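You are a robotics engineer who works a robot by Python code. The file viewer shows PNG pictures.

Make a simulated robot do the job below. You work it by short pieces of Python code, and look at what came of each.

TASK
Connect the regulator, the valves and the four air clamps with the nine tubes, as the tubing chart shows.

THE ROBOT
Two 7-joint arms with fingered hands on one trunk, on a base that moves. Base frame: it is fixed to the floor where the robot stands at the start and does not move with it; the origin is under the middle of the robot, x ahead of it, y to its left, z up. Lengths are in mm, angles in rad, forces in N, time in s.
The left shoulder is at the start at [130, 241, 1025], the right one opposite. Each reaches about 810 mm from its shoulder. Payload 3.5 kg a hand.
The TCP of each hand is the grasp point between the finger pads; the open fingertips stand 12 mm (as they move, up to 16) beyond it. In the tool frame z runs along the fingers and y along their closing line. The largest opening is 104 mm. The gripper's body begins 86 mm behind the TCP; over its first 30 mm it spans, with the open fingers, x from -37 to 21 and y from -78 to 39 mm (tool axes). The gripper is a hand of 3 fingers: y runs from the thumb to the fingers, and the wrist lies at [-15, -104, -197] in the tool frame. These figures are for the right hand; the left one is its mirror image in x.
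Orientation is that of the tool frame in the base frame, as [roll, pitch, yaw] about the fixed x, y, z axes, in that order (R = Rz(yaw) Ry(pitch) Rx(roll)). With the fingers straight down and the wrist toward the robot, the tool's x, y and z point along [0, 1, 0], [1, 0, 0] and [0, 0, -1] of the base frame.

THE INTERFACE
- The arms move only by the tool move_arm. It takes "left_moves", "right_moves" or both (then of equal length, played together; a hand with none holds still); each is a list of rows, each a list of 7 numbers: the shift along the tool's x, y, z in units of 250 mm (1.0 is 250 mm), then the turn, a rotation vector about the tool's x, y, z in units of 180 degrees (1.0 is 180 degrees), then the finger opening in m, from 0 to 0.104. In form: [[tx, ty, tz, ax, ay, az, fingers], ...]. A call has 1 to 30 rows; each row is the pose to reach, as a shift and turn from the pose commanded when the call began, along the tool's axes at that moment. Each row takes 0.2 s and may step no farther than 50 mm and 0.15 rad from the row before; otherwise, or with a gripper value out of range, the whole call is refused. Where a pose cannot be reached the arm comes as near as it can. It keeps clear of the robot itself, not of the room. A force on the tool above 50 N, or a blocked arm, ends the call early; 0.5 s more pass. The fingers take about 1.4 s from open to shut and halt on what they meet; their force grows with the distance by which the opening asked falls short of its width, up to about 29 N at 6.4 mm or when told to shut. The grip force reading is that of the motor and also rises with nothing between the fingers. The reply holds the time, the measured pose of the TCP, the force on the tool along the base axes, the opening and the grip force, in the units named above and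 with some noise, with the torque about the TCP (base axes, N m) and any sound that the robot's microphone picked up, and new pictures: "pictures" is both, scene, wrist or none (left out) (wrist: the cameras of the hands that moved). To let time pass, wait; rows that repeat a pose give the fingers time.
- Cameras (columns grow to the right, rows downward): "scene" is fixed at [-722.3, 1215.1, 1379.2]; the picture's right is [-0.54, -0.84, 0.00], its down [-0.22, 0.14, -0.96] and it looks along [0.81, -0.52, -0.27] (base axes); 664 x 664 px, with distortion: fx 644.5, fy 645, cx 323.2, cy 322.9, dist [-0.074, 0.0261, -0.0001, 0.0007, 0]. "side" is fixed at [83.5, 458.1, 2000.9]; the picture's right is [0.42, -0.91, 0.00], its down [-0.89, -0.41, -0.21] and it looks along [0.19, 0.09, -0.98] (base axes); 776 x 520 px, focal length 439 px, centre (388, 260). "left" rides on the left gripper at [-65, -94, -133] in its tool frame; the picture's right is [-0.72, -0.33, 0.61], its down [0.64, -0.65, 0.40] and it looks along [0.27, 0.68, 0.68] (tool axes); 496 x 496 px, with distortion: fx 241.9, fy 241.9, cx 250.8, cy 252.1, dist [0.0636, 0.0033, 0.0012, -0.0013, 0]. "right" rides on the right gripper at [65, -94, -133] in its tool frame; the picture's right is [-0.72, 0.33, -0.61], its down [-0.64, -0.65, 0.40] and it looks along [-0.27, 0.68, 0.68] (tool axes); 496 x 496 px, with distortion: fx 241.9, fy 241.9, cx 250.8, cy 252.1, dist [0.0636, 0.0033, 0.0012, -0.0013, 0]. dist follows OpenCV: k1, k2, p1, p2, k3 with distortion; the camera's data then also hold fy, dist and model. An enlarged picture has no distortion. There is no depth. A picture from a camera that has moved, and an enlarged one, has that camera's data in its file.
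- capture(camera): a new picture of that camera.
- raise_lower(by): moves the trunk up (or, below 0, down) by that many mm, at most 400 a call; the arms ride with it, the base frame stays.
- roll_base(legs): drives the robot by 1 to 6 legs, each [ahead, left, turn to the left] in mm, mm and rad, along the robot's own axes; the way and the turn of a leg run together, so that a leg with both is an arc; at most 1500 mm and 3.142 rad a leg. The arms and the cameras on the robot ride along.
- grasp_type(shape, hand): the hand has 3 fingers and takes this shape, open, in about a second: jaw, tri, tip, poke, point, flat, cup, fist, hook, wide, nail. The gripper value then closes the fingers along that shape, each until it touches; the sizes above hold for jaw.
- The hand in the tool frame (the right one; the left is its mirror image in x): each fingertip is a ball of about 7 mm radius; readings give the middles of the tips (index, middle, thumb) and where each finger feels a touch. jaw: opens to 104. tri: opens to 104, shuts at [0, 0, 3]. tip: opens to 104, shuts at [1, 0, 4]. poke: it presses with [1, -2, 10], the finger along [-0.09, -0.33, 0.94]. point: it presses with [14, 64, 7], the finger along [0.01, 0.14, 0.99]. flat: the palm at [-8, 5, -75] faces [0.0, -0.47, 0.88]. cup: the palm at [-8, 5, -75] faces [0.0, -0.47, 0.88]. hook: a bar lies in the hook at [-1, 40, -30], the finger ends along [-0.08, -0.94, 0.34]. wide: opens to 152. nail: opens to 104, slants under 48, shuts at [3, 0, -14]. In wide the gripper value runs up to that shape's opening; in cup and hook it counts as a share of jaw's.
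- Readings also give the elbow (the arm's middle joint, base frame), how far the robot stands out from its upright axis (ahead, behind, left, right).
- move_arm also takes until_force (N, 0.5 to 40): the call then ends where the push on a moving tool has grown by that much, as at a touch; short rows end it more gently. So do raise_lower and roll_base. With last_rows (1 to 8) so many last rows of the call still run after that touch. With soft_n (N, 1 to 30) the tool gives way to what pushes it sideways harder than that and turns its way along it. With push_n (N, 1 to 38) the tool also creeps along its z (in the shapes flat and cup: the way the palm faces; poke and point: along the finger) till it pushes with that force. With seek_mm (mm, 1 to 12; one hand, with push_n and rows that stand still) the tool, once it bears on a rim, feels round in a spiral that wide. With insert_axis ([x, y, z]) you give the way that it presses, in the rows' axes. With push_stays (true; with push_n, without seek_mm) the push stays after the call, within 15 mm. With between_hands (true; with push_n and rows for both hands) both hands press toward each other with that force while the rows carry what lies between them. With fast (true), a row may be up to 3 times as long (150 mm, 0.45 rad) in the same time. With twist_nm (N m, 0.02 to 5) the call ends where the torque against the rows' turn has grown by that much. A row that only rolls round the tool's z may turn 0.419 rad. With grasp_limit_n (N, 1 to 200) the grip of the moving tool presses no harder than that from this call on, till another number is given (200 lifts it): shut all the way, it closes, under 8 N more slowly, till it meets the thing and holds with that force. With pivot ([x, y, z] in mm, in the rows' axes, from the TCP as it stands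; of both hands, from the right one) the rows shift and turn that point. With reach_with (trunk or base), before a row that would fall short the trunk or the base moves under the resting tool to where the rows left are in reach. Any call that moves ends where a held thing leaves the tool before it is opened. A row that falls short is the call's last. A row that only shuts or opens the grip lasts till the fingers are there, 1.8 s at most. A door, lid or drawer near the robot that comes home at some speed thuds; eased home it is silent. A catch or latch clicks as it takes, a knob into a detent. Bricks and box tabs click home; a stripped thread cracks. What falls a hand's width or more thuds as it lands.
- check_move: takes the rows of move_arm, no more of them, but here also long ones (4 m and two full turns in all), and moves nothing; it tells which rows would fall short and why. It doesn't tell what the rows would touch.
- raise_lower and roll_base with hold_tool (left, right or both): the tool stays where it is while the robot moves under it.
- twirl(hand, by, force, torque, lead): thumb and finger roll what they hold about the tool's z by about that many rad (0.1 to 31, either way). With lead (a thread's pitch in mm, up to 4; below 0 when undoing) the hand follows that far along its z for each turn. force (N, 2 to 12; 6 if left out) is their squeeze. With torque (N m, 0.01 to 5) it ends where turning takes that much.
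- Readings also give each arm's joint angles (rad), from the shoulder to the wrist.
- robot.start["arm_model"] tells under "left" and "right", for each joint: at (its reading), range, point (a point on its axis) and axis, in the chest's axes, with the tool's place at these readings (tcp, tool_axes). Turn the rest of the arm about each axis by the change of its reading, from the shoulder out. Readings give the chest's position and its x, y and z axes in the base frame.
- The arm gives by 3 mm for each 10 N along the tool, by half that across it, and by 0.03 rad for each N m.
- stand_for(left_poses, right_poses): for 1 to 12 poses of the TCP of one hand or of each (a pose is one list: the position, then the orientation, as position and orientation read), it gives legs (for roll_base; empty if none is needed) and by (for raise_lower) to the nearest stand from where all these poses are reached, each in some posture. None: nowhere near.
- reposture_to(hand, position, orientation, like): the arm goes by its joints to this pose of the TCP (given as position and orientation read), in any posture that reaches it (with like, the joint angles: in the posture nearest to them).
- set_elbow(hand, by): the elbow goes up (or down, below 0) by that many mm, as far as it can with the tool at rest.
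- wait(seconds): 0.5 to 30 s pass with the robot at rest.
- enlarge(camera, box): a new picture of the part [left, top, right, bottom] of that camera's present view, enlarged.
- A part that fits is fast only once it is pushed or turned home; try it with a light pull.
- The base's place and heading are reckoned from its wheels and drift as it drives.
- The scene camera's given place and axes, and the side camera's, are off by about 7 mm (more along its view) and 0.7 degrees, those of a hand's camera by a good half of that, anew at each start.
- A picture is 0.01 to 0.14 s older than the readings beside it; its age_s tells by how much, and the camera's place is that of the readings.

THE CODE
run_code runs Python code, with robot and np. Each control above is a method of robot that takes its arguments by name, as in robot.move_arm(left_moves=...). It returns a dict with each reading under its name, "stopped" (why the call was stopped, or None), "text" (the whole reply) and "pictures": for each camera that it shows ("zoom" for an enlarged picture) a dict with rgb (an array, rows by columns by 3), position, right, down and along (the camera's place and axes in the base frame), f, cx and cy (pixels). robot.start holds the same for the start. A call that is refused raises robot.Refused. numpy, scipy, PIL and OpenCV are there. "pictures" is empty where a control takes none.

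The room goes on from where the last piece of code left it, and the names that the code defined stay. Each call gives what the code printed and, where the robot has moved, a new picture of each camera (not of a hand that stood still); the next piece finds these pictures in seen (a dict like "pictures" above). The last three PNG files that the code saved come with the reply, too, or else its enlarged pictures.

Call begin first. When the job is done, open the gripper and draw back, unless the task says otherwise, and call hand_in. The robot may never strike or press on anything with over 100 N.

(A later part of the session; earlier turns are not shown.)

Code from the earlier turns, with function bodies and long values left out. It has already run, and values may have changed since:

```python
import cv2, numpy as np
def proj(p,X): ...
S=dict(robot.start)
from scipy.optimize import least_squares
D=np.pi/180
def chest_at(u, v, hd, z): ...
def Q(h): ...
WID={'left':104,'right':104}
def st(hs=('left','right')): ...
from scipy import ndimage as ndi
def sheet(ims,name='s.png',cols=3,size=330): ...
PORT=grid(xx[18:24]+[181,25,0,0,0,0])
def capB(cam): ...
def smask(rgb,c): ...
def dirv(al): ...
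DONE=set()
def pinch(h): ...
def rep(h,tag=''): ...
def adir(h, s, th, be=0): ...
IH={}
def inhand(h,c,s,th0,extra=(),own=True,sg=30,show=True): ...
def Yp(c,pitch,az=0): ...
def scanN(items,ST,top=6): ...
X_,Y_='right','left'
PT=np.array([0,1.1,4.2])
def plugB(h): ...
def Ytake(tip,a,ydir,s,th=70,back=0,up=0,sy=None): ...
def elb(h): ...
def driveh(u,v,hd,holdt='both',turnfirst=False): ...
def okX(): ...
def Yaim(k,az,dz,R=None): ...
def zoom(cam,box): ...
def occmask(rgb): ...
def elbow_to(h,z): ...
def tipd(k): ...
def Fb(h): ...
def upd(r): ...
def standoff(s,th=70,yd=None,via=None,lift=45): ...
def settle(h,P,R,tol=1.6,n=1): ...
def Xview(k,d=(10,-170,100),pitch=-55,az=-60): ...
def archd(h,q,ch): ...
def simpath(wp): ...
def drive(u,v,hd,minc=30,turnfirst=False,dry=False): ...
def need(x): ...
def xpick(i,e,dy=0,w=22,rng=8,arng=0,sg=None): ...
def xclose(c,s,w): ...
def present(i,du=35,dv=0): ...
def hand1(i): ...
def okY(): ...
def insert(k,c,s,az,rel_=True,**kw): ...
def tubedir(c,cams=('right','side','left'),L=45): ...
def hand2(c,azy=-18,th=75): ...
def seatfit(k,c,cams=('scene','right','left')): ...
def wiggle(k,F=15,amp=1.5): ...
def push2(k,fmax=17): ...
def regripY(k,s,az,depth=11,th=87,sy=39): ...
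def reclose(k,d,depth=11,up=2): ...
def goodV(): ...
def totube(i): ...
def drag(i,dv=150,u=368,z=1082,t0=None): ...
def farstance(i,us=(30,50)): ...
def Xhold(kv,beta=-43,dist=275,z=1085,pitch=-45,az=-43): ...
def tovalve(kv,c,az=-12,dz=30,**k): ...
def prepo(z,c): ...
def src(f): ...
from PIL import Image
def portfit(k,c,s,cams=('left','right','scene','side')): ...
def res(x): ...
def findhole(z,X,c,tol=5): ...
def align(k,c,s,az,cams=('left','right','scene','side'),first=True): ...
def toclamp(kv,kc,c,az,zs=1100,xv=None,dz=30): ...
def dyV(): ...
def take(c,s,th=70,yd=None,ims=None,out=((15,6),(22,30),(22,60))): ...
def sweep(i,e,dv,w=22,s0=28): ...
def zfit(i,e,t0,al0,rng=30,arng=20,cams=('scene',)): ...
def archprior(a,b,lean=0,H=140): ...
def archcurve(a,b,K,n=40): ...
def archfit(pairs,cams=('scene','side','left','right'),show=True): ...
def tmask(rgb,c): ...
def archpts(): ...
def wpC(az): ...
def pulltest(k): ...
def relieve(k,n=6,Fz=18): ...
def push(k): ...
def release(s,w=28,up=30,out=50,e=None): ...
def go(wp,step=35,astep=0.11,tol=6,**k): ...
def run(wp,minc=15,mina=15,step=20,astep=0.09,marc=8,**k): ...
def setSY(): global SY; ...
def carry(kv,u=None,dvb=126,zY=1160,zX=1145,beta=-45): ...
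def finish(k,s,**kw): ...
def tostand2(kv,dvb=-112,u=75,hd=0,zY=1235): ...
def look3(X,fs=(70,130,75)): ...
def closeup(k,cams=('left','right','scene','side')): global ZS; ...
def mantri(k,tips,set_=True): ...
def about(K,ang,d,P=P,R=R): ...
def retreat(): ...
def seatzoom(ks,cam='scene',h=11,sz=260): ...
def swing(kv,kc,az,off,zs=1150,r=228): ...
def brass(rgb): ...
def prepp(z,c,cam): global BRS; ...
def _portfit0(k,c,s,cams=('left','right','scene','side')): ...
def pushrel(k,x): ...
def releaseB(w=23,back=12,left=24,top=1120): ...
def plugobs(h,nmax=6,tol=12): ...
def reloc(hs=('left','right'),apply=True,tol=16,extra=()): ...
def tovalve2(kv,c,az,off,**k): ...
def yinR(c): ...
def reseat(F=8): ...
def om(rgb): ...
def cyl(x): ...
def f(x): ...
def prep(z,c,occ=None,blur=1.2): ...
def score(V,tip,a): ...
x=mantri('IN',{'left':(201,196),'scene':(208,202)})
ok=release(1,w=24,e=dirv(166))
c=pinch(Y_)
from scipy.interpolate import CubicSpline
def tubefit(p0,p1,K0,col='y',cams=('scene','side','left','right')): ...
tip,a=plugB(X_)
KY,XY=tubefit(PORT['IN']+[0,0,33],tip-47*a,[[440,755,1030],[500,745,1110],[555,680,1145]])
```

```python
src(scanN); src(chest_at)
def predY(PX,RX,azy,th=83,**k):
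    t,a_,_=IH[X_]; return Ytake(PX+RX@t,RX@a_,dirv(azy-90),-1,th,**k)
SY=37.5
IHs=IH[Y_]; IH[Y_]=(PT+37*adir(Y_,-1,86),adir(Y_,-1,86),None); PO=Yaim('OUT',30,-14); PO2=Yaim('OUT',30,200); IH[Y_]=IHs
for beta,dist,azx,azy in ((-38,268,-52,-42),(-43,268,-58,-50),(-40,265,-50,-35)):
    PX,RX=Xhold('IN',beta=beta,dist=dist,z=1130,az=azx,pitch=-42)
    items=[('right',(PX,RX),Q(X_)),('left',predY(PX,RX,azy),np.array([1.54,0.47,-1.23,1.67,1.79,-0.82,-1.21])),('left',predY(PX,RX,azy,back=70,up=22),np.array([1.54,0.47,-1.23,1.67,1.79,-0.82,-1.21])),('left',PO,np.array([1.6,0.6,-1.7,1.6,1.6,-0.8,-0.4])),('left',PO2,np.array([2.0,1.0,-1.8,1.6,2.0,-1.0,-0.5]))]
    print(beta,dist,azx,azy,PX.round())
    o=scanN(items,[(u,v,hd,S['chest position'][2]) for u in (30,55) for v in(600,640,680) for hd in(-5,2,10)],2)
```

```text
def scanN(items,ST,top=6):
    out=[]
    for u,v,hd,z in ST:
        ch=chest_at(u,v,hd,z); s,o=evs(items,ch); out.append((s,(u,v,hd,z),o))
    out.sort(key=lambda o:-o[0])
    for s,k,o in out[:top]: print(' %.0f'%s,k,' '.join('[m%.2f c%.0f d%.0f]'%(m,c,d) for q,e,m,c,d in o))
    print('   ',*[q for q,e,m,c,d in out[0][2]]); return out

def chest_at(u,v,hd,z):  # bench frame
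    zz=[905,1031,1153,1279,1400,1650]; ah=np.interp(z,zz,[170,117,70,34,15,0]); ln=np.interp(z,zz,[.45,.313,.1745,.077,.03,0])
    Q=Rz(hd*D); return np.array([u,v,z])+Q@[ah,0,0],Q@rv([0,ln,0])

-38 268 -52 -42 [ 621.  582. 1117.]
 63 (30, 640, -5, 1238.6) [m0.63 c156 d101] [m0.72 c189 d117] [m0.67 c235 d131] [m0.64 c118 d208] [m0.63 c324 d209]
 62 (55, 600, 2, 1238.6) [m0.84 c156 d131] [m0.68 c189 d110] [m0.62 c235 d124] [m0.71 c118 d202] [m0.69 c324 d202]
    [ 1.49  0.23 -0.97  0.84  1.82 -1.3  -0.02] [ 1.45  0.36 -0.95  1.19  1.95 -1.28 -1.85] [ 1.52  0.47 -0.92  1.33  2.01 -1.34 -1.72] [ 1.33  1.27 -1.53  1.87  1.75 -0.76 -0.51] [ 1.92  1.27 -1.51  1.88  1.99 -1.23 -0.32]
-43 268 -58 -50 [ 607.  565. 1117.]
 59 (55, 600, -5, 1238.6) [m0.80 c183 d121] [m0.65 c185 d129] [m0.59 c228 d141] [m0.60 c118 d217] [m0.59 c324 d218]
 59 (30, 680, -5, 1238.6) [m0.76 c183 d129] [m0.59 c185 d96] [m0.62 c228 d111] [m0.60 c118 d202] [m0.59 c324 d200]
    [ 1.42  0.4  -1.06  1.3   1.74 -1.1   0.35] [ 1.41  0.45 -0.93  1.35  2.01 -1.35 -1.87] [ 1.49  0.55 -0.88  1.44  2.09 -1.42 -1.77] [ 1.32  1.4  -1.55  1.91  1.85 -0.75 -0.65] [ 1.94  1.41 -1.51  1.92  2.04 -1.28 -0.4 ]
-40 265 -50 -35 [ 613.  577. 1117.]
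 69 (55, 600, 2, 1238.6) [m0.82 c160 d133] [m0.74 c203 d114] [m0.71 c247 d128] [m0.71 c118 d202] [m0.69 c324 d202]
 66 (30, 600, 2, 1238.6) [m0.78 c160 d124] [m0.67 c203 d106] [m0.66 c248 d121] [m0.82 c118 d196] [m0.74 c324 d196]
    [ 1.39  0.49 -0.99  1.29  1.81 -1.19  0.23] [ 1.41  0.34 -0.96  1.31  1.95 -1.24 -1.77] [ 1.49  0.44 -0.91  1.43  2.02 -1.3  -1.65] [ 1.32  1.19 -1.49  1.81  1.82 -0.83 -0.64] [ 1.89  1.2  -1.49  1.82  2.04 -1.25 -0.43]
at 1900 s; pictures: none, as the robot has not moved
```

```python
need(run({Y_:[Yp([450,760,1225],12,-18)]},step=30))
need(driveh(45,625,0)); reloc(); need(okX())
need(run({X_:[Xhold('IN',beta=-39,dist=268,z=1132,az=-52,pitch=-42)]},step=8)); need(okX()); st()
ims=inhand(X_,'y',-1,0,sg=17); tip,a=plugB(X_); print(tip,a)
KY,XY=tubefit(PORT['IN']+[0,0,33],tip-47*a,KY+np.outer([0.1,0.4,0.7],tip-47*a-XY[-1])); d=XY[-4]-XY[-1]; d/=np.linalg.norm(d); print('leaves az %.0f el %.0f'%(np.arctan2(d[1],d[0])/D,np.arcsin(d[2])/D))
```

```text
sim l m0.45 c331 ch90 e0 arch 332/182; arms 241
base [ 46.  622.3   0.5] None
reloc {'left': ['1b', '1r', 'Ab', '2b', '2r', 'Ar'], 'right': ['OUT', '2r', '2b', '1r', '1b', 'Ab']} [-0.5 -3.   0. ] yaw mrad -4.8 res [0.4 0.3 1.2 0.4 0.1 0.6 0.5 1.1 0.8 9.9 1.  0.3]
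  sim r m0.75 c127 ch125 e0 arch 165/72; arms 235
left [ 450.   761.7 1231.3] F [0.4, 0.7, -0.2] w 29.3 g 0.0 q [ 2.04  0.86 -1.41  1.81  2.28 -1.35 -0.9 ] m0.58 c334
right [ 620.5  578.6 1120.2] F [-0.3, -0.6, 0.0] w 6.6 g 29.0 q [ 1.46  0.43 -1.05  1.1   1.87 -1.2   0.12] m0.80 c127
 inhand right s 16.1 out 2.6 y 0.1 th -4.8 be 0.3 score [422]
[ 632.65  563.56 1121.15] [ 0.5  -0.62 -0.6 ]
cost 71 [[449.0, 758.0, 1025.0], [509.0, 751.0, 1093.0], [574.0, 694.0, 1122.0]]
leaves az 101 el -17
at 1907 s; pictures: scene, right, left, side, blank.png, arch.png
```

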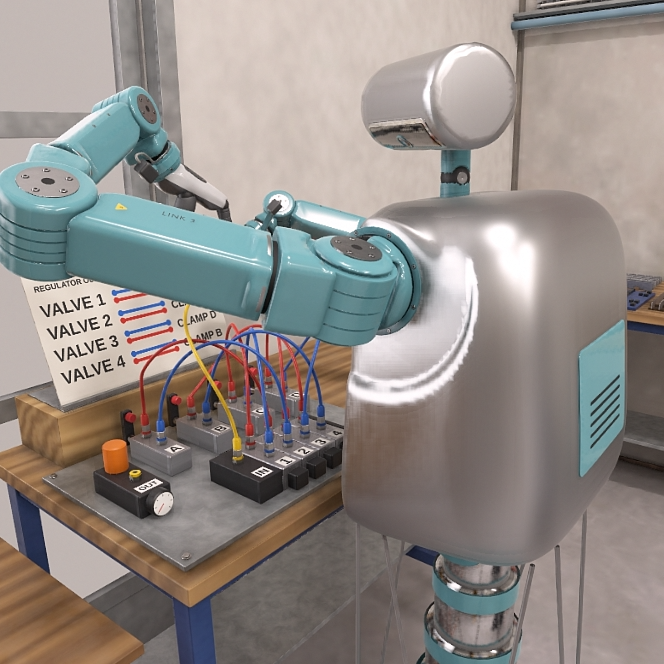

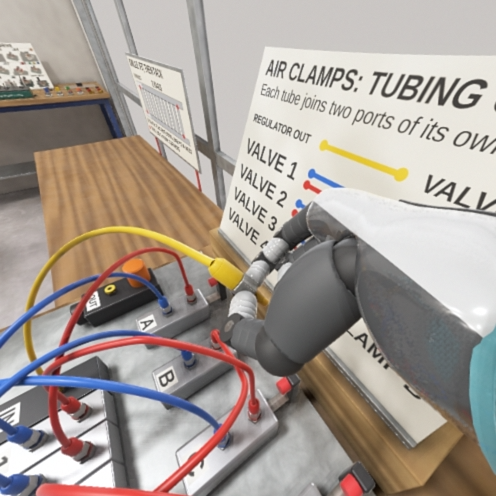

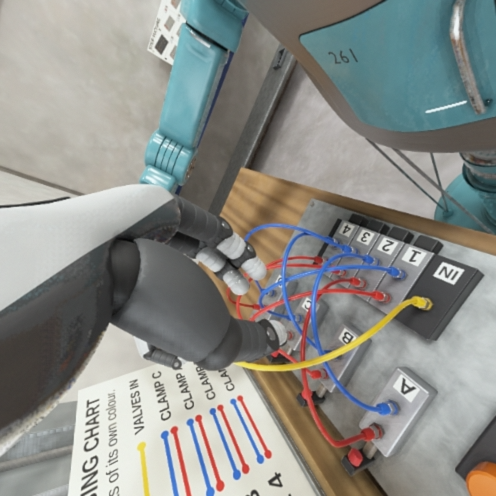

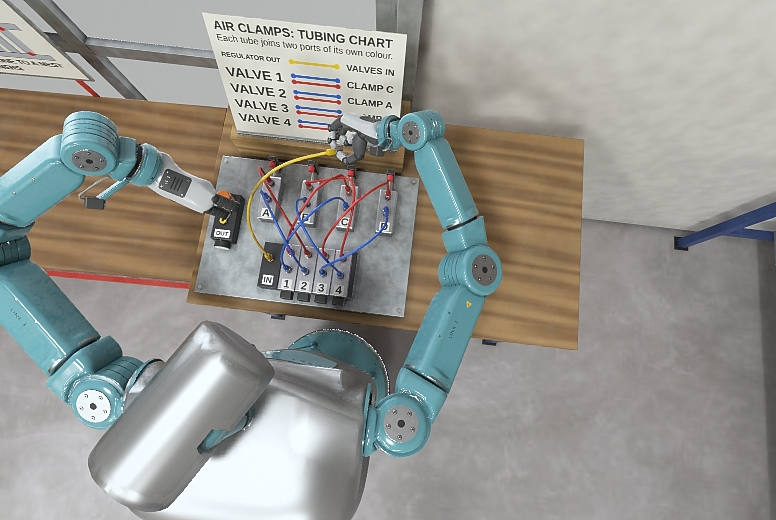

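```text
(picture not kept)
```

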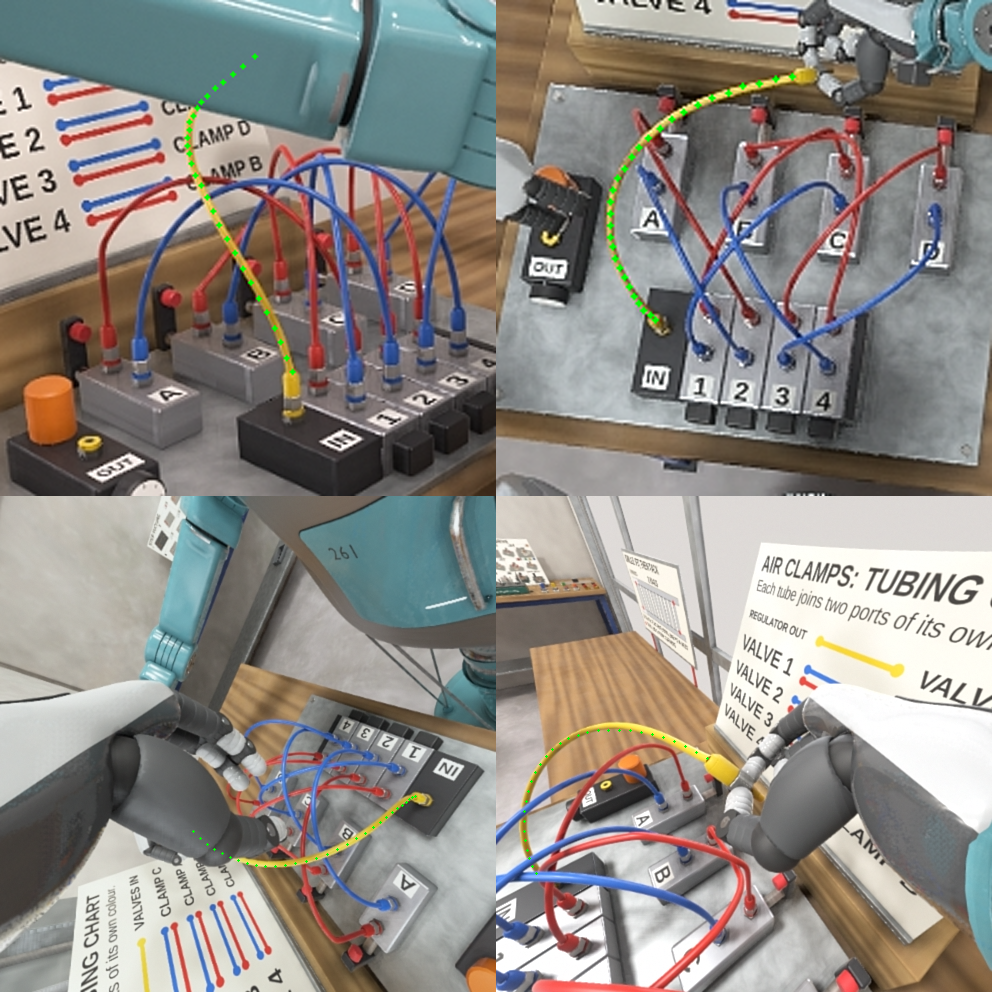

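```python
SY=37.
ok,ims=hand2('y',azy=-46,th=83); print(ok)
if ok: ims+=yinR('y')
sheet(ims); st(); print(dyV(), goodV())
```

```text
sim l m0.60 c228 ch118 e0 arch 219/143; arms 97
 stereo shift [-0.3 -0.9  0.6] turn 3.6 a [ 0.51 -0.57 -0.64] score [422, 231]
 approach None [-0.7 -0.  -0.9] None
shut t 1915.7 pinch [ 614.3  584.7 1145.5] F [0.5, -2.1, -0.7] w 5.1 g 11.6 [-9.1, 9.0, 4.0] [9.6, 9.4, 4.0] [-0.3, -10.5, 3.7] T [[-5.8, 6.4, 4.5], [4.3, 6.8, 7.8], [-0.2, -4.9, 2.9]]
off t 1918.7 pinch [ 614.4  585.1 1145.6] F [0.4, 0.0, -0.8] w 3.9 g 13.9 [-8.8, 9.6, 3.8] [8.0, 9.3, 3.4] [-1.0, -9.1, 2.9] T [[-5.8, 7.4, 3.9], [3.8, 7.4, 6.6], [0.3, -3.9, 3.1]]
  sim r m0.68 c110 ch129 e0 arch 197/95; arms 83
True
 inhand left s 36.5 out 2.3 y 0.2 th 84.3 be -1.4 score [131]
left [ 613.4  588.1 1148.5] F [0.9, 0.5, 0.1] w 4.4 g 13.6 q [ 1.67  0.29 -1.31  1.09  2.21 -1.19 -1.94] m0.66 c184
right [ 627.4  499.5 1115.8] F [-0.6, 0.9, 0.0] w 27.5 g 0.0 q [ 1.43  0.54 -0.98  1.02  1.92 -1.33 -0.03] m0.68 c119
-0.29999999999999893 True
at 1920 s; pictures: scene, right, left, side, blank.png, s.png
```

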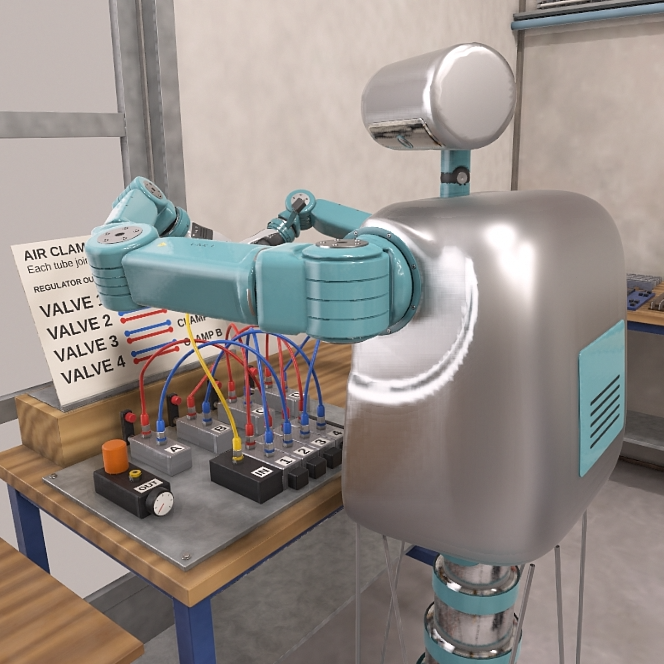

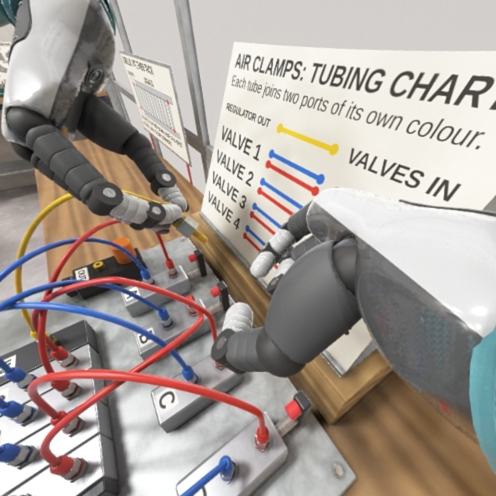

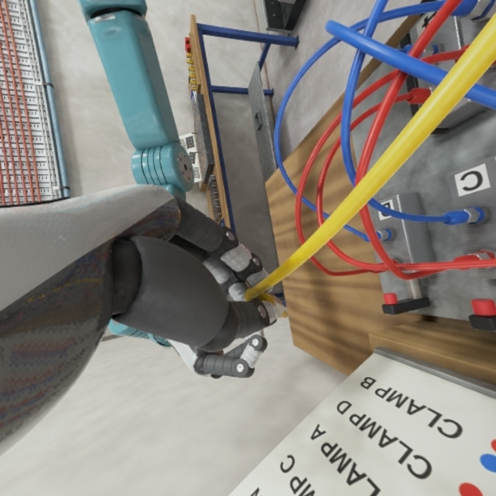

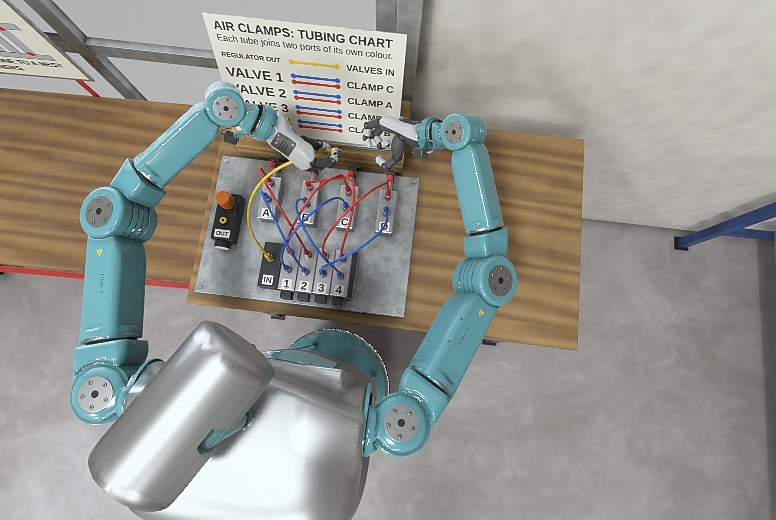

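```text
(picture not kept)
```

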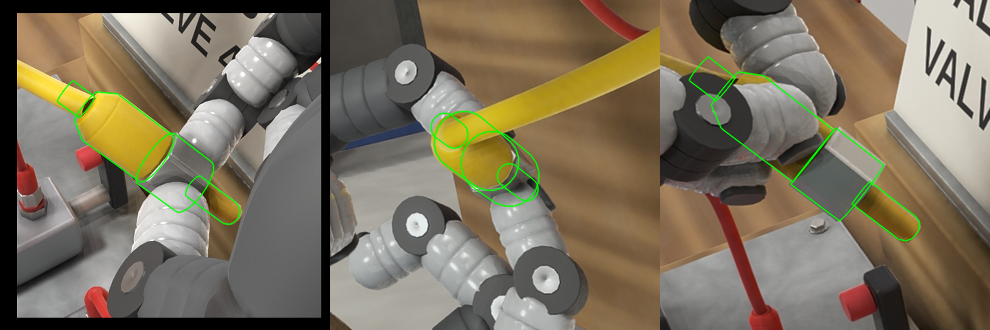

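```python
az=32; P,R=Yaim('OUT',az,30); wps=[]
for b,dist,z,pit,a_ in ((-15,240,1160,32,-32),(10,225,1160,18,-10),(35,212,1150,4,14)):
    p=PORT['IN']+dist*dirv(b); p[2]=z; wps.append(Yp(p,pit,a_))
wps.append((P+[*(32*dirv(58))[:2],130],R))
need(run({Y_:wps},mina=0,step=14)); rep(Y_,'over'); print(okY(),dyV(),tipd('OUT')); elbow_to(Y_,1270); st()
```

```text
sim l m0.62 c167 ch111 e0 arch 189/100; arms 114
over t 1926.4 pinch [ 519.4  909.4 1097. ] F [0.6, 0.5, 0.1] w 3.2 g 14.3 [-8.4, 8.9, 4.9] [9.5, 8.8, 3.9] [-0.1, -8.7, 3.0] T [[-5.7, 6.2, 4.0], [5.3, 6.4, 5.7], [-0.3, -4.0, 2.4]]
True -0.09999999999999964 [ 17.01  26.87 158.5 ]
 elbow left [ 239. 1132. 1256.]
left [ 519.1  910.6 1101.1] F [0.6, 0.5, 0.1] w 3.2 g 14.3 q [ 1.78  1.19 -1.53  1.7   2.04 -1.16 -0.52] m0.81 c190
right [ 626.4  500.5 1117.1] F [-0.6, -0.8, 0.2] w 27.5 g 0.1 q [ 1.43  0.53 -0.98  1.01  1.92 -1.33 -0.03] m0.68 c118
at 1926 s; pictures: scene, left, side
```

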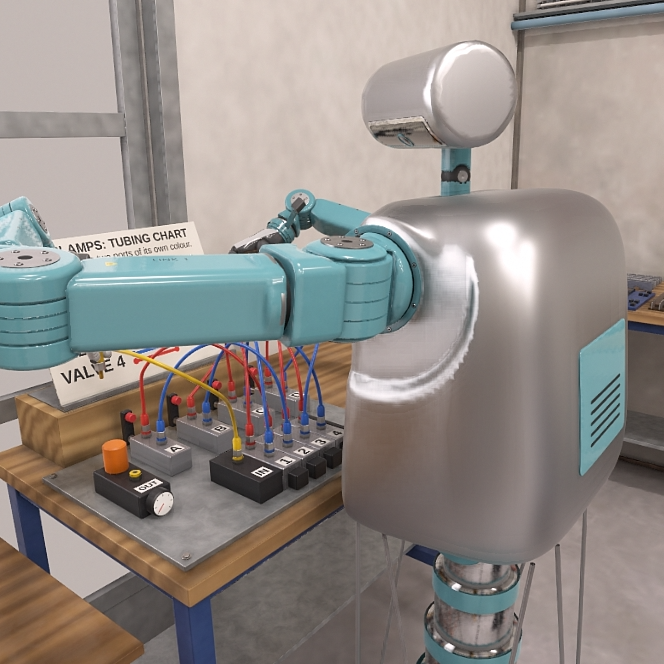

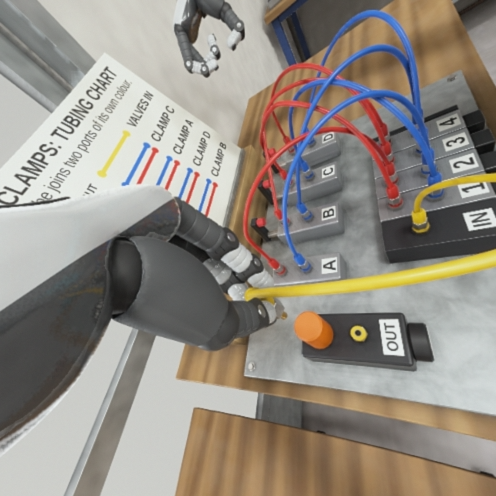

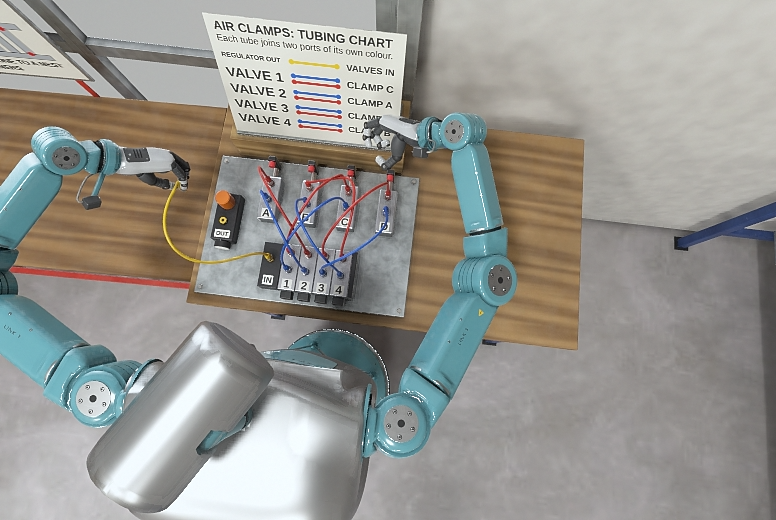

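```python
tip,a=plugB(Y_); print(tip,a)
KY,XY=tubefit(PORT['IN']+[0,0,33],tip-47*a,[[395,790,1020],[385,865,1075],[440,915,1105]]); d=XY[-3]-XY[-1]; d/=np.linalg.norm(d); print('leaves az %.0f el %.0f'%(np.arctan2(d[1],d[0])/D,np.arcsin(d[2])/D)); print(XY[::3].round())
```

```text
[ 517.49  907.99 1060.5 ] [-0.  0. -1.]
cost 69 [[386.0, 785.0, 1019.0], [359.0, 857.0, 1078.0], [419.0, 909.0, 1115.0]]
leaves az 165 el 17
[[ 415.  741.  935.]
 [ 411.  753.  973.]
 [ 394.  774. 1006.]
 [ 375.  802. 1035.]
 [ 360.  833. 1060.]
 [ 360.  862. 1082.]
 [ 378.  887. 1100.]
 [ 410.  905. 1113.]
 [ 450.  915. 1119.]
 [ 492.  915. 1115.]]
at 1926 s; pictures: arch.png
```

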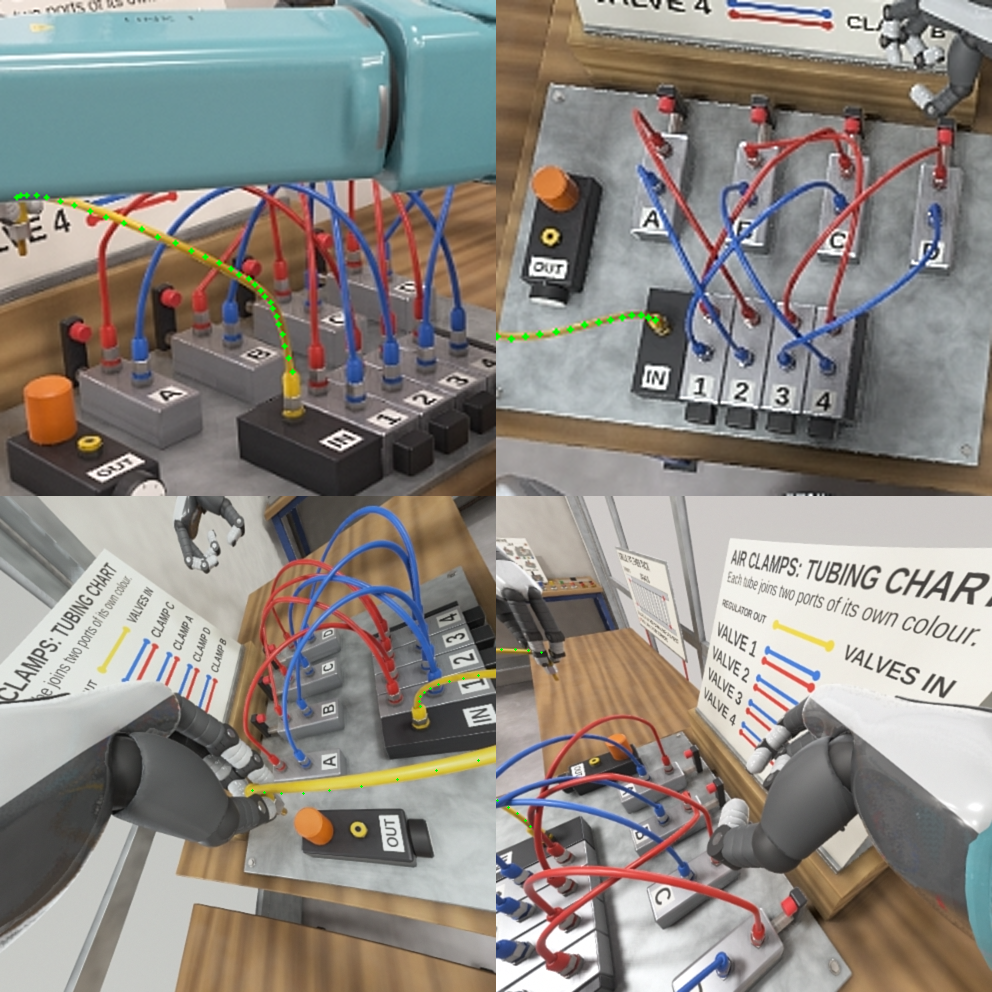

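```python
def tq(K):
    tip,a=plugB(Y_); K,X=tubefit(PORT['IN']+[0,0,33],tip-47*a,K); d=X[-3]-X[-1]; d/=np.linalg.norm(d); n=dirv(148.6)
    print('leaves az %.0f el %.0f'%(np.arctan2(d[1],d[0])/D,np.arcsin(d[2])/D),'max left %.0f top %.0f'%(((X-PORT['IN'])@n).max(),X[:,2].max())); return K
for a_ in (57,7):
    P,R=Yaim('OUT',a_,30); need(run({Y_:[(P+[*(32*dirv(58))[:2],130],R)]},mina=0,step=14)); upd(robot.wait(seconds=0.7)); print(a_,okY(),dyV()); K=tq(KY)
st()
```

```text
sim l m0.58 c189 ch204 e0 arch 308/149; arms 384
57 True -0.09999999999999964
cost 179 [[392.0, 766.0, 1023.0], [377.0, 839.0, 1079.0], [428.0, 924.0, 1091.0]]
leaves az 140 el -17 max left 93 top 1110
  sim l m0.54 c190 ch188 e0 arch 308/143; arms 377
7 True -1.0999999999999996
cost 45 [[396.0, 800.0, 1003.0], [376.0, 893.0, 1030.0], [427.0, 945.0, 1074.0]]
leaves az 142 el -9 max left 117 top 1107
left [ 520.6  911.6 1100.9] F [0.4, 0.6, 0.3] w 3.0 g 14.2 q [ 1.73  1.03 -1.48  1.44  2.21 -1.44 -1.  ] m0.57 c191
right [ 626.5  500.5 1117.1] F [0.3, 0.7, -0.8] w 27.5 g 0.1 q [ 1.44  0.53 -0.98  1.01  1.92 -1.33 -0.03] m0.68 c117
at 1932 s; pictures: scene, left, side, arch.png
```

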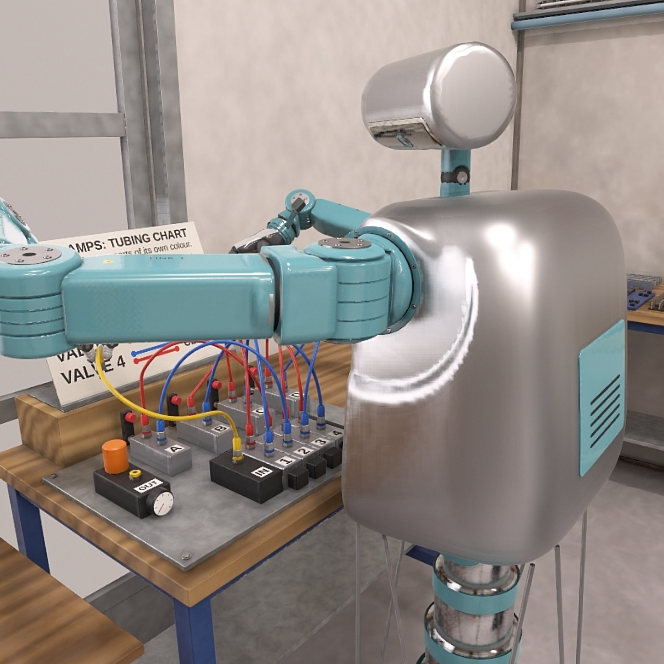

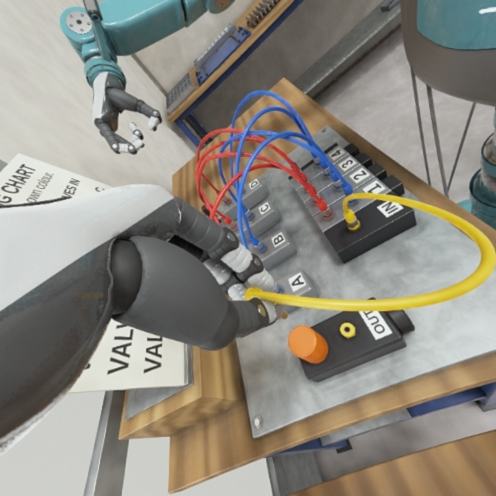

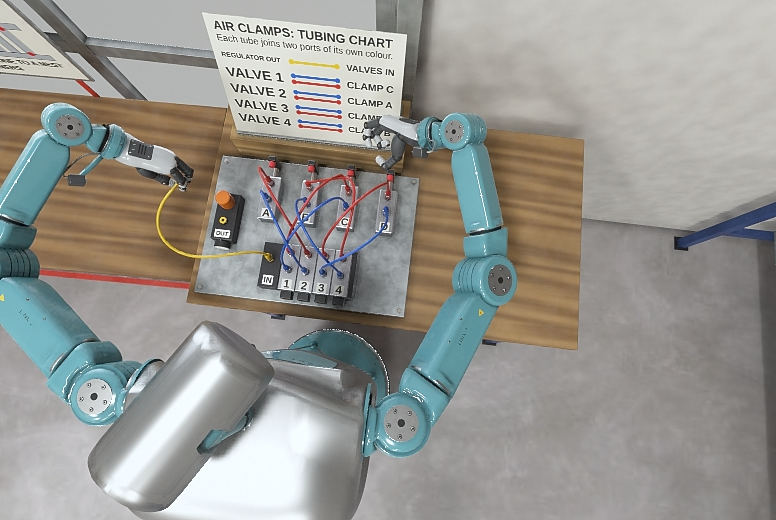

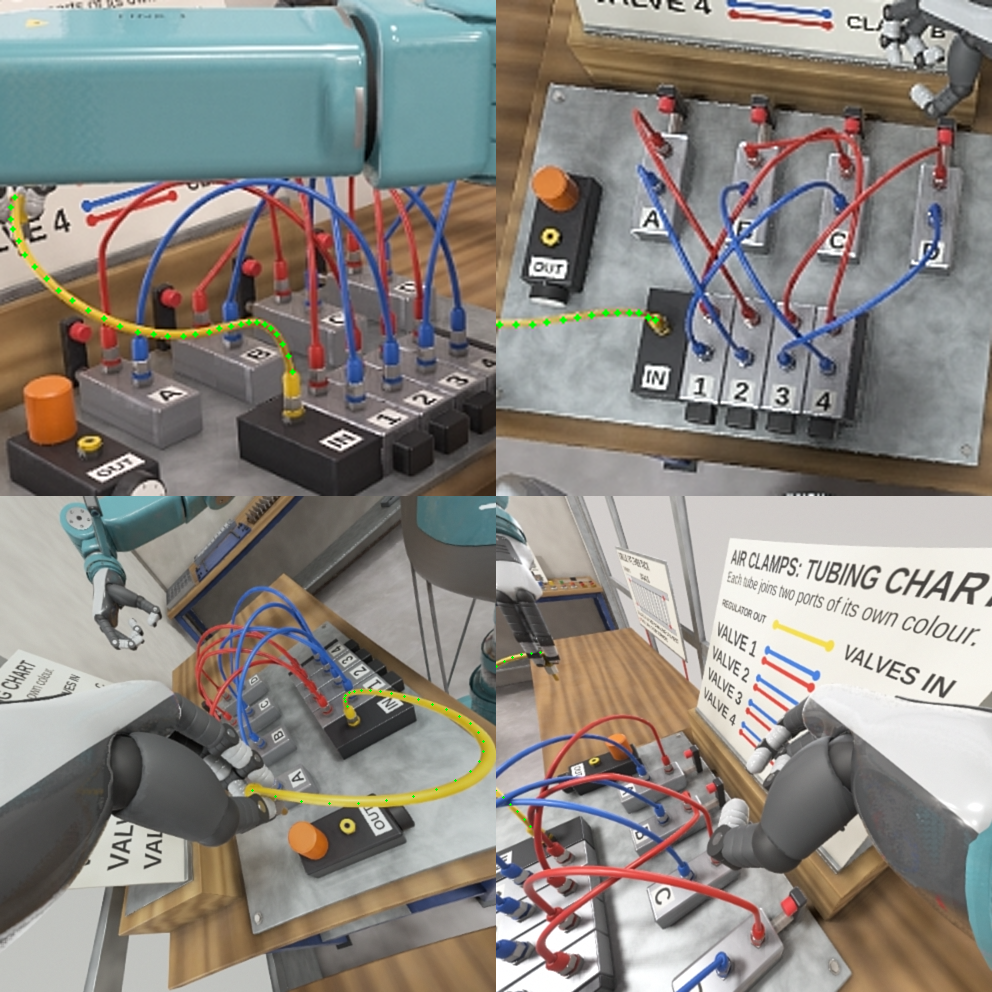

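```python
P,R=Yaim('OUT',57,30); need(run({Y_:[(P+[*(32*dirv(58))[:2],130],R)]},mina=0,step=14)); upd(robot.wait(seconds=0.7)); print(okY(),dyV())
K=tq([[390,770,1030],[380,825,1110],[440,885,1140]]); st()
```

```text
sim l m0.57 c189 ch192 e0 arch 308/144; arms 378
True -0.1999999999999993
cost 161 [[394.0, 754.0, 1028.0], [374.0, 814.0, 1082.0], [438.0, 896.0, 1074.0]]
leaves az 150 el -48 max left 77 top 1110
left [ 517.   910.3 1103.5] F [-0.1, -0.1, -0.6] w 1.4 g 13.9 q [ 1.79  1.28 -1.52  1.94  1.7  -1.04  0.11] m0.57 c193
right [ 626.5  500.5 1117.1] F [0.1, -0.3, -0.3] w 27.5 g 0.1 q [ 1.44  0.53 -0.98  1.01  1.92 -1.33 -0.03] m0.68 c117
at 1935 s; pictures: scene, left, side, arch.png
```

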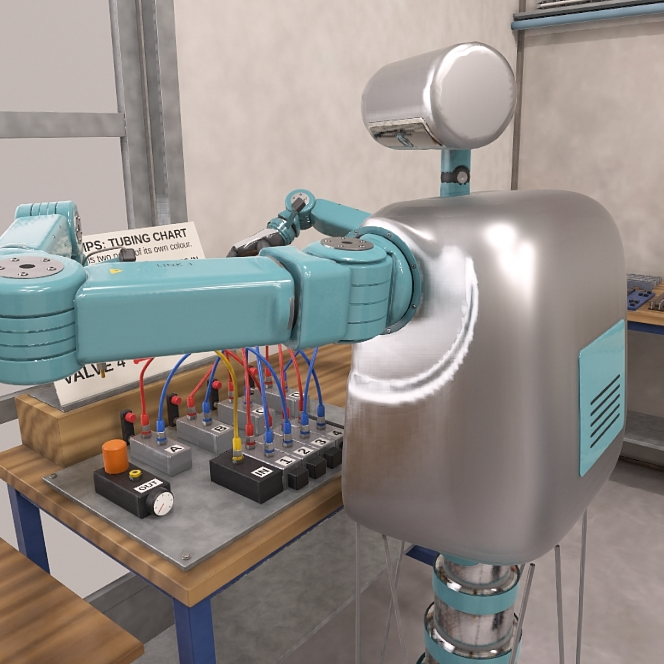

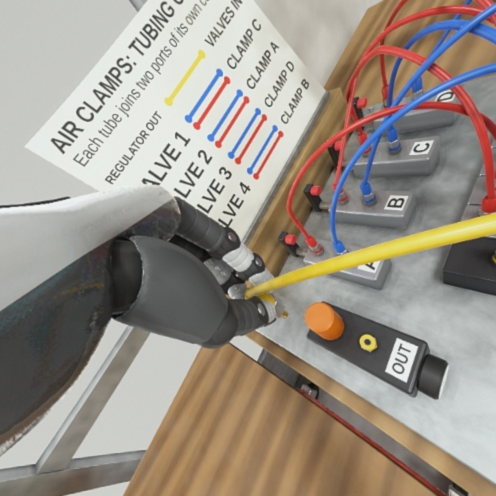

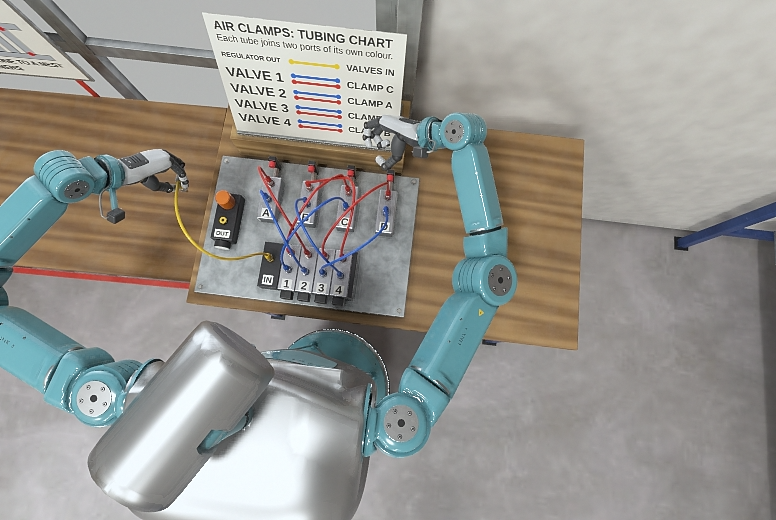

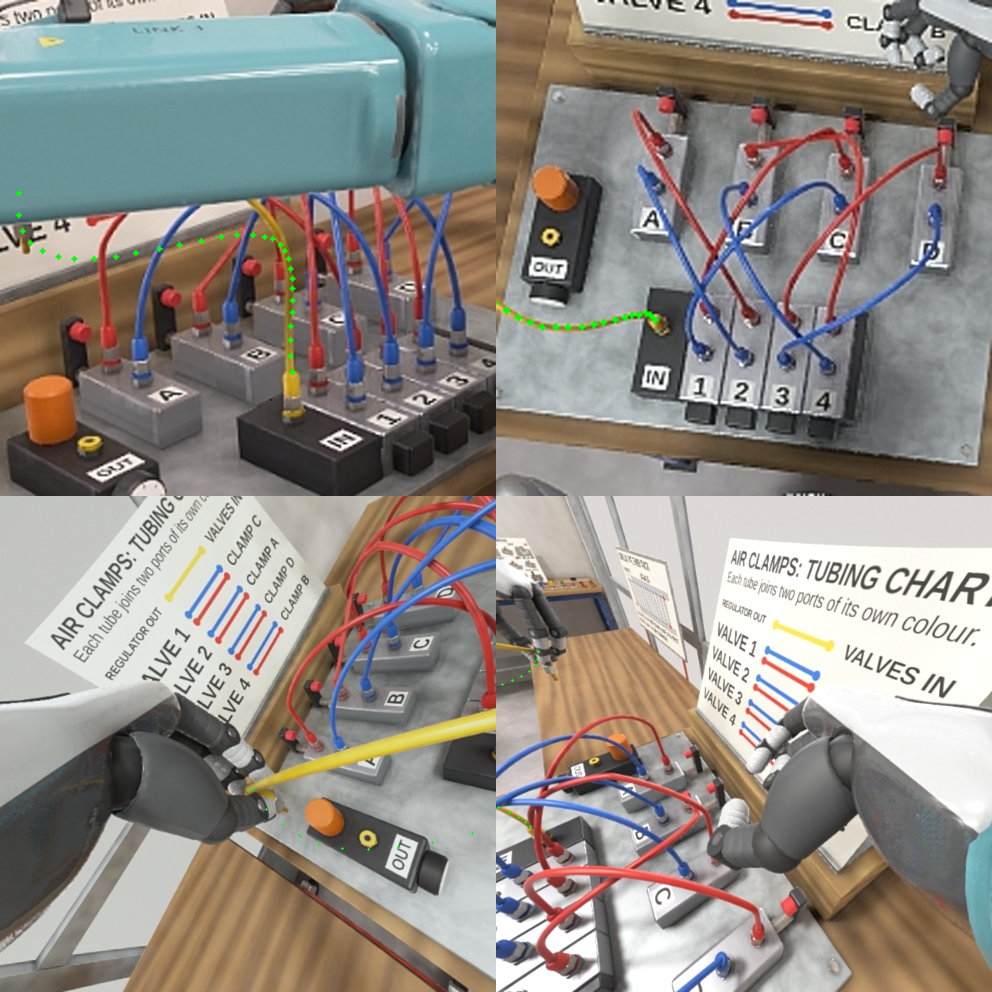

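```python
az=50; P,R=Yaim('OUT',az,30)
ok=run({Y_:[(P+[*(10*dirv(58))[:2],80],R),(P+[-3,0,30],R)]},mina=0,step=10,until_force=4); elbow_to(Y_,1290); upd(robot.wait(seconds=0.5)); print(ok,okY(),dyV(),tipd('OUT'))
K=tq([[400,765,1030],[400,820,1095],[445,870,1075]]); st()
```

```text
sim l m0.50 c91 ch209 e0 arch 239/100; arms 377
 elbow left [ 212. 1143. 1246.]
True True 0.0 [-2.4   1.25 59.09]
cost 171 [[408.0, 753.0, 1019.0], [395.0, 822.0, 1070.0], [439.0, 884.0, 1063.0]]
leaves az 144 el 47 max left 64 top 1074
left [ 498.9  885.2 1001.7] F [-1.2, 0.3, -1.0] w 1.3 g 14.2 q [ 1.82  1.26 -1.89  2.01  1.61 -0.72  0.02] m0.50 c89
right [ 626.4  500.5 1117.2] F [-0.2, -0.1, 0.2] w 27.5 g 0.0 q [ 1.44  0.54 -0.99  1.02  1.93 -1.33 -0.03] m0.68 c117
at 1941 s; pictures: scene, left, side, arch.png
```

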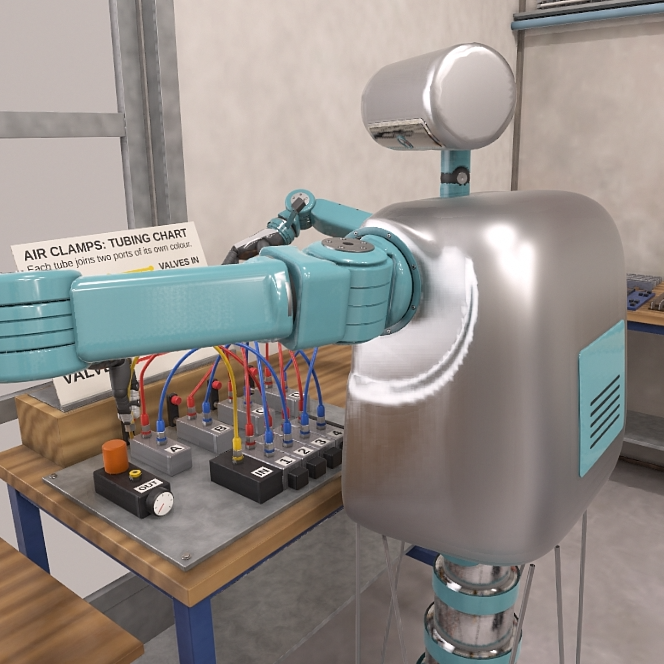

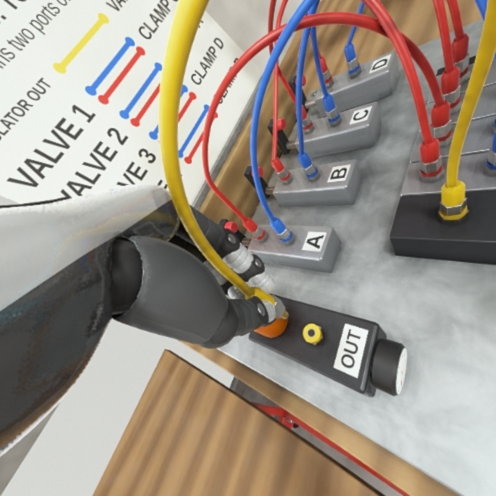

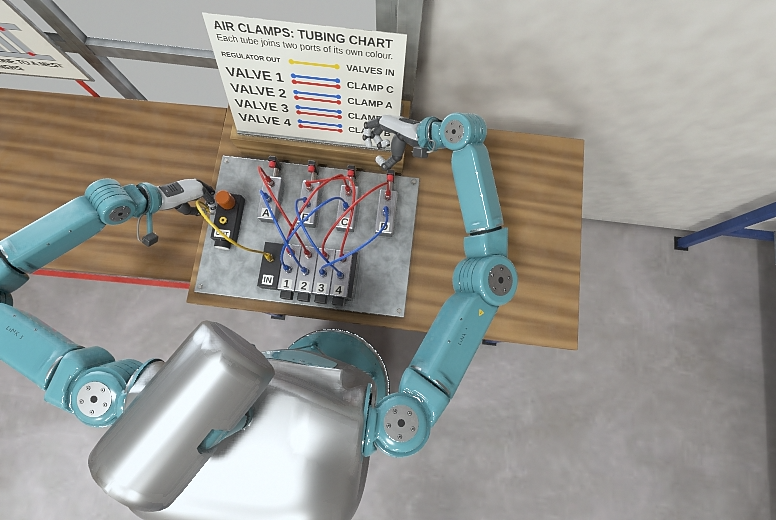

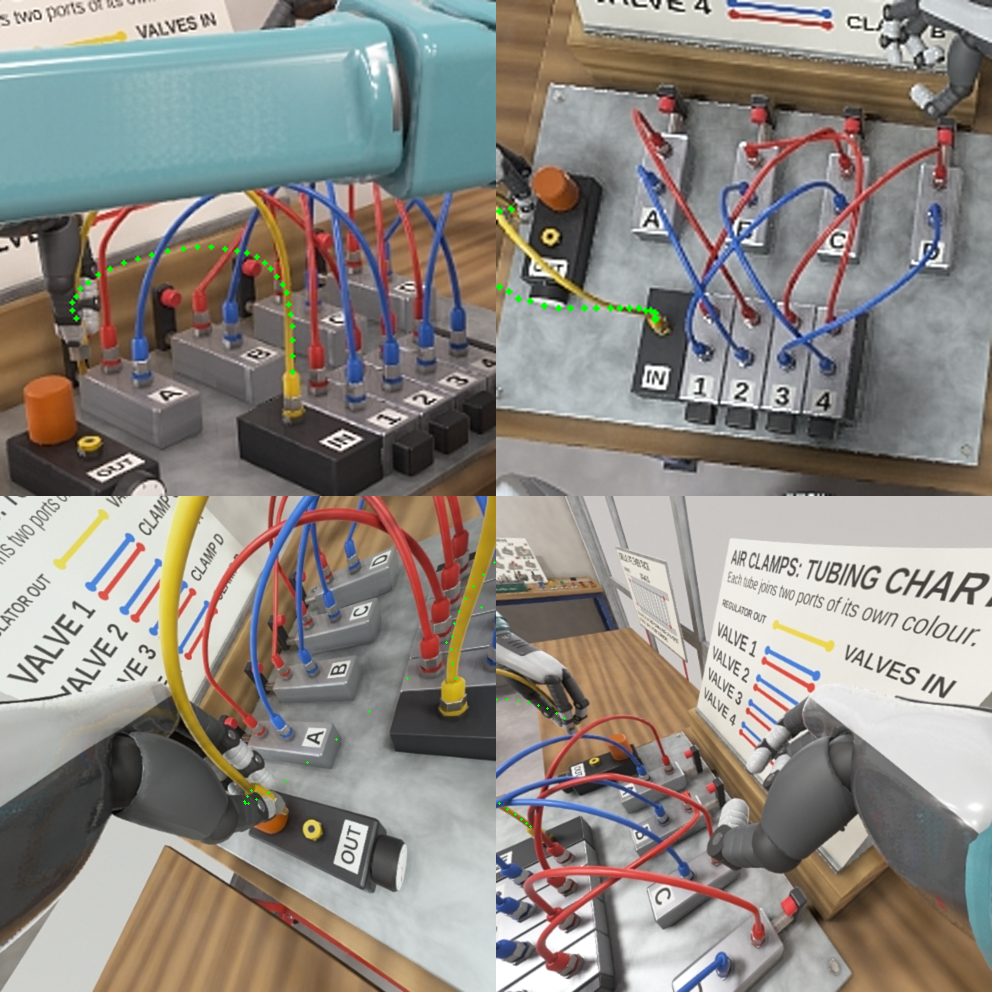

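```python
az=40; P,R=Yaim('OUT',az,30)
ok=run({Y_:[(P+[-1,0,0],R)]},mina=0,step=8,until_force=4); print(ok,okY(),dyV(),tipd('OUT'))
ims=portfit('OUT','y',-1,('left','right','scene','side')); sheet(ims); rep(Y_,'fit'); closeup('OUT')
```

```text
sim l m0.56 c61 ch205 e0 arch 229/90; arms 383
True True 0.0 [-2.39 -0.19 30.71]
 portfit OUT tip-port [-2.3 -0.5 30.6] tilt [-2.9  0.9] s 36.7 [2.3 1.4] left[-0.1 -0.3] scene[ 0.1 -0.1] side[0.1 0. ] [171, 208, 31]
fit t 1943.8 pinch [499.7 882.7 969.3] F [0.2, 0.0, -0.6] w 1.3 g 13.7 [-9.9, 8.8, 5.4] [9.5, 8.8, 3.9] [-0.2, -8.1, 3.2] T [[-5.7, 6.3, 4.8], [5.6, 5.8, 5.6], [1.2, -4.8, 3.8]]
left hole [232.5 221.7] tip(model) [166.7 169.9] 1.0
right hole [212.9 232.4] tip(model) [162.4 168.2] 0.95
scene hole [209.2 272.9] tip(model) [202.1 113.6] 1.0
side hole [315.  218.5] tip(model) [275.2 194.6] 0.99
at 1944 s; pictures: scene, left, side, s.png, blank.png, a.png
```

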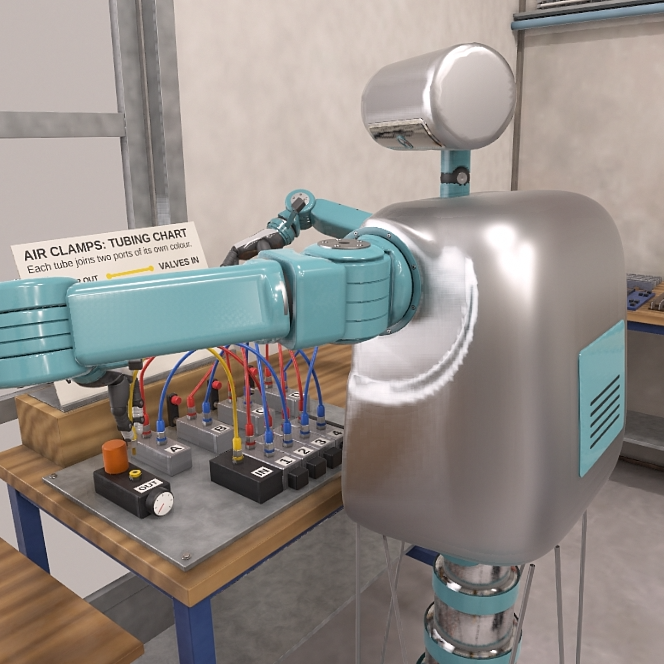

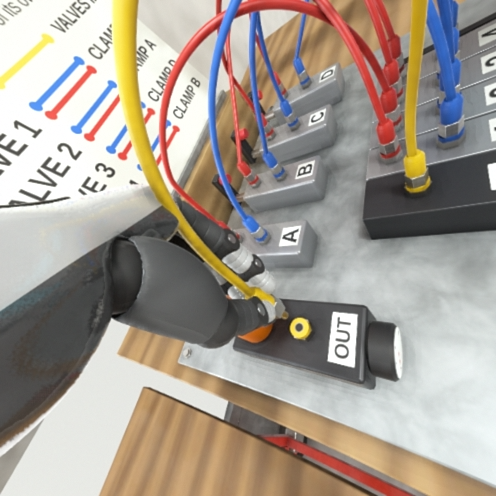

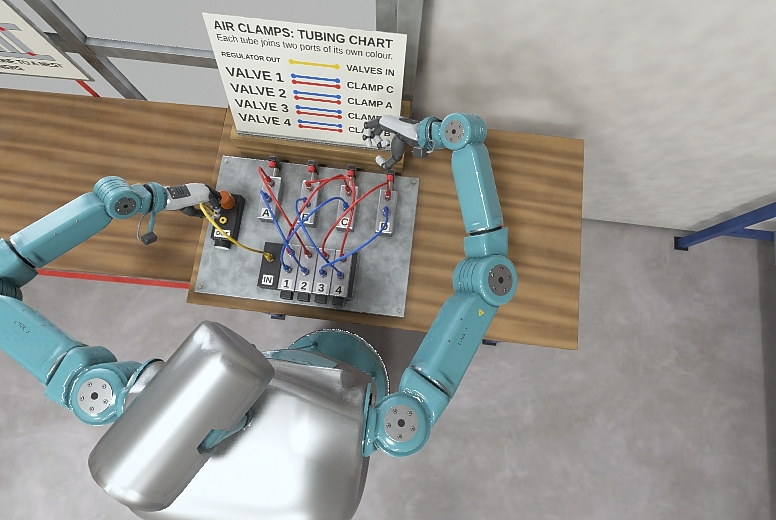

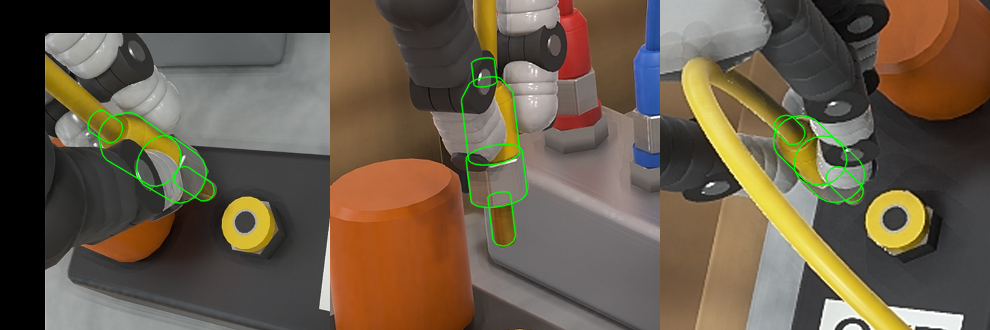

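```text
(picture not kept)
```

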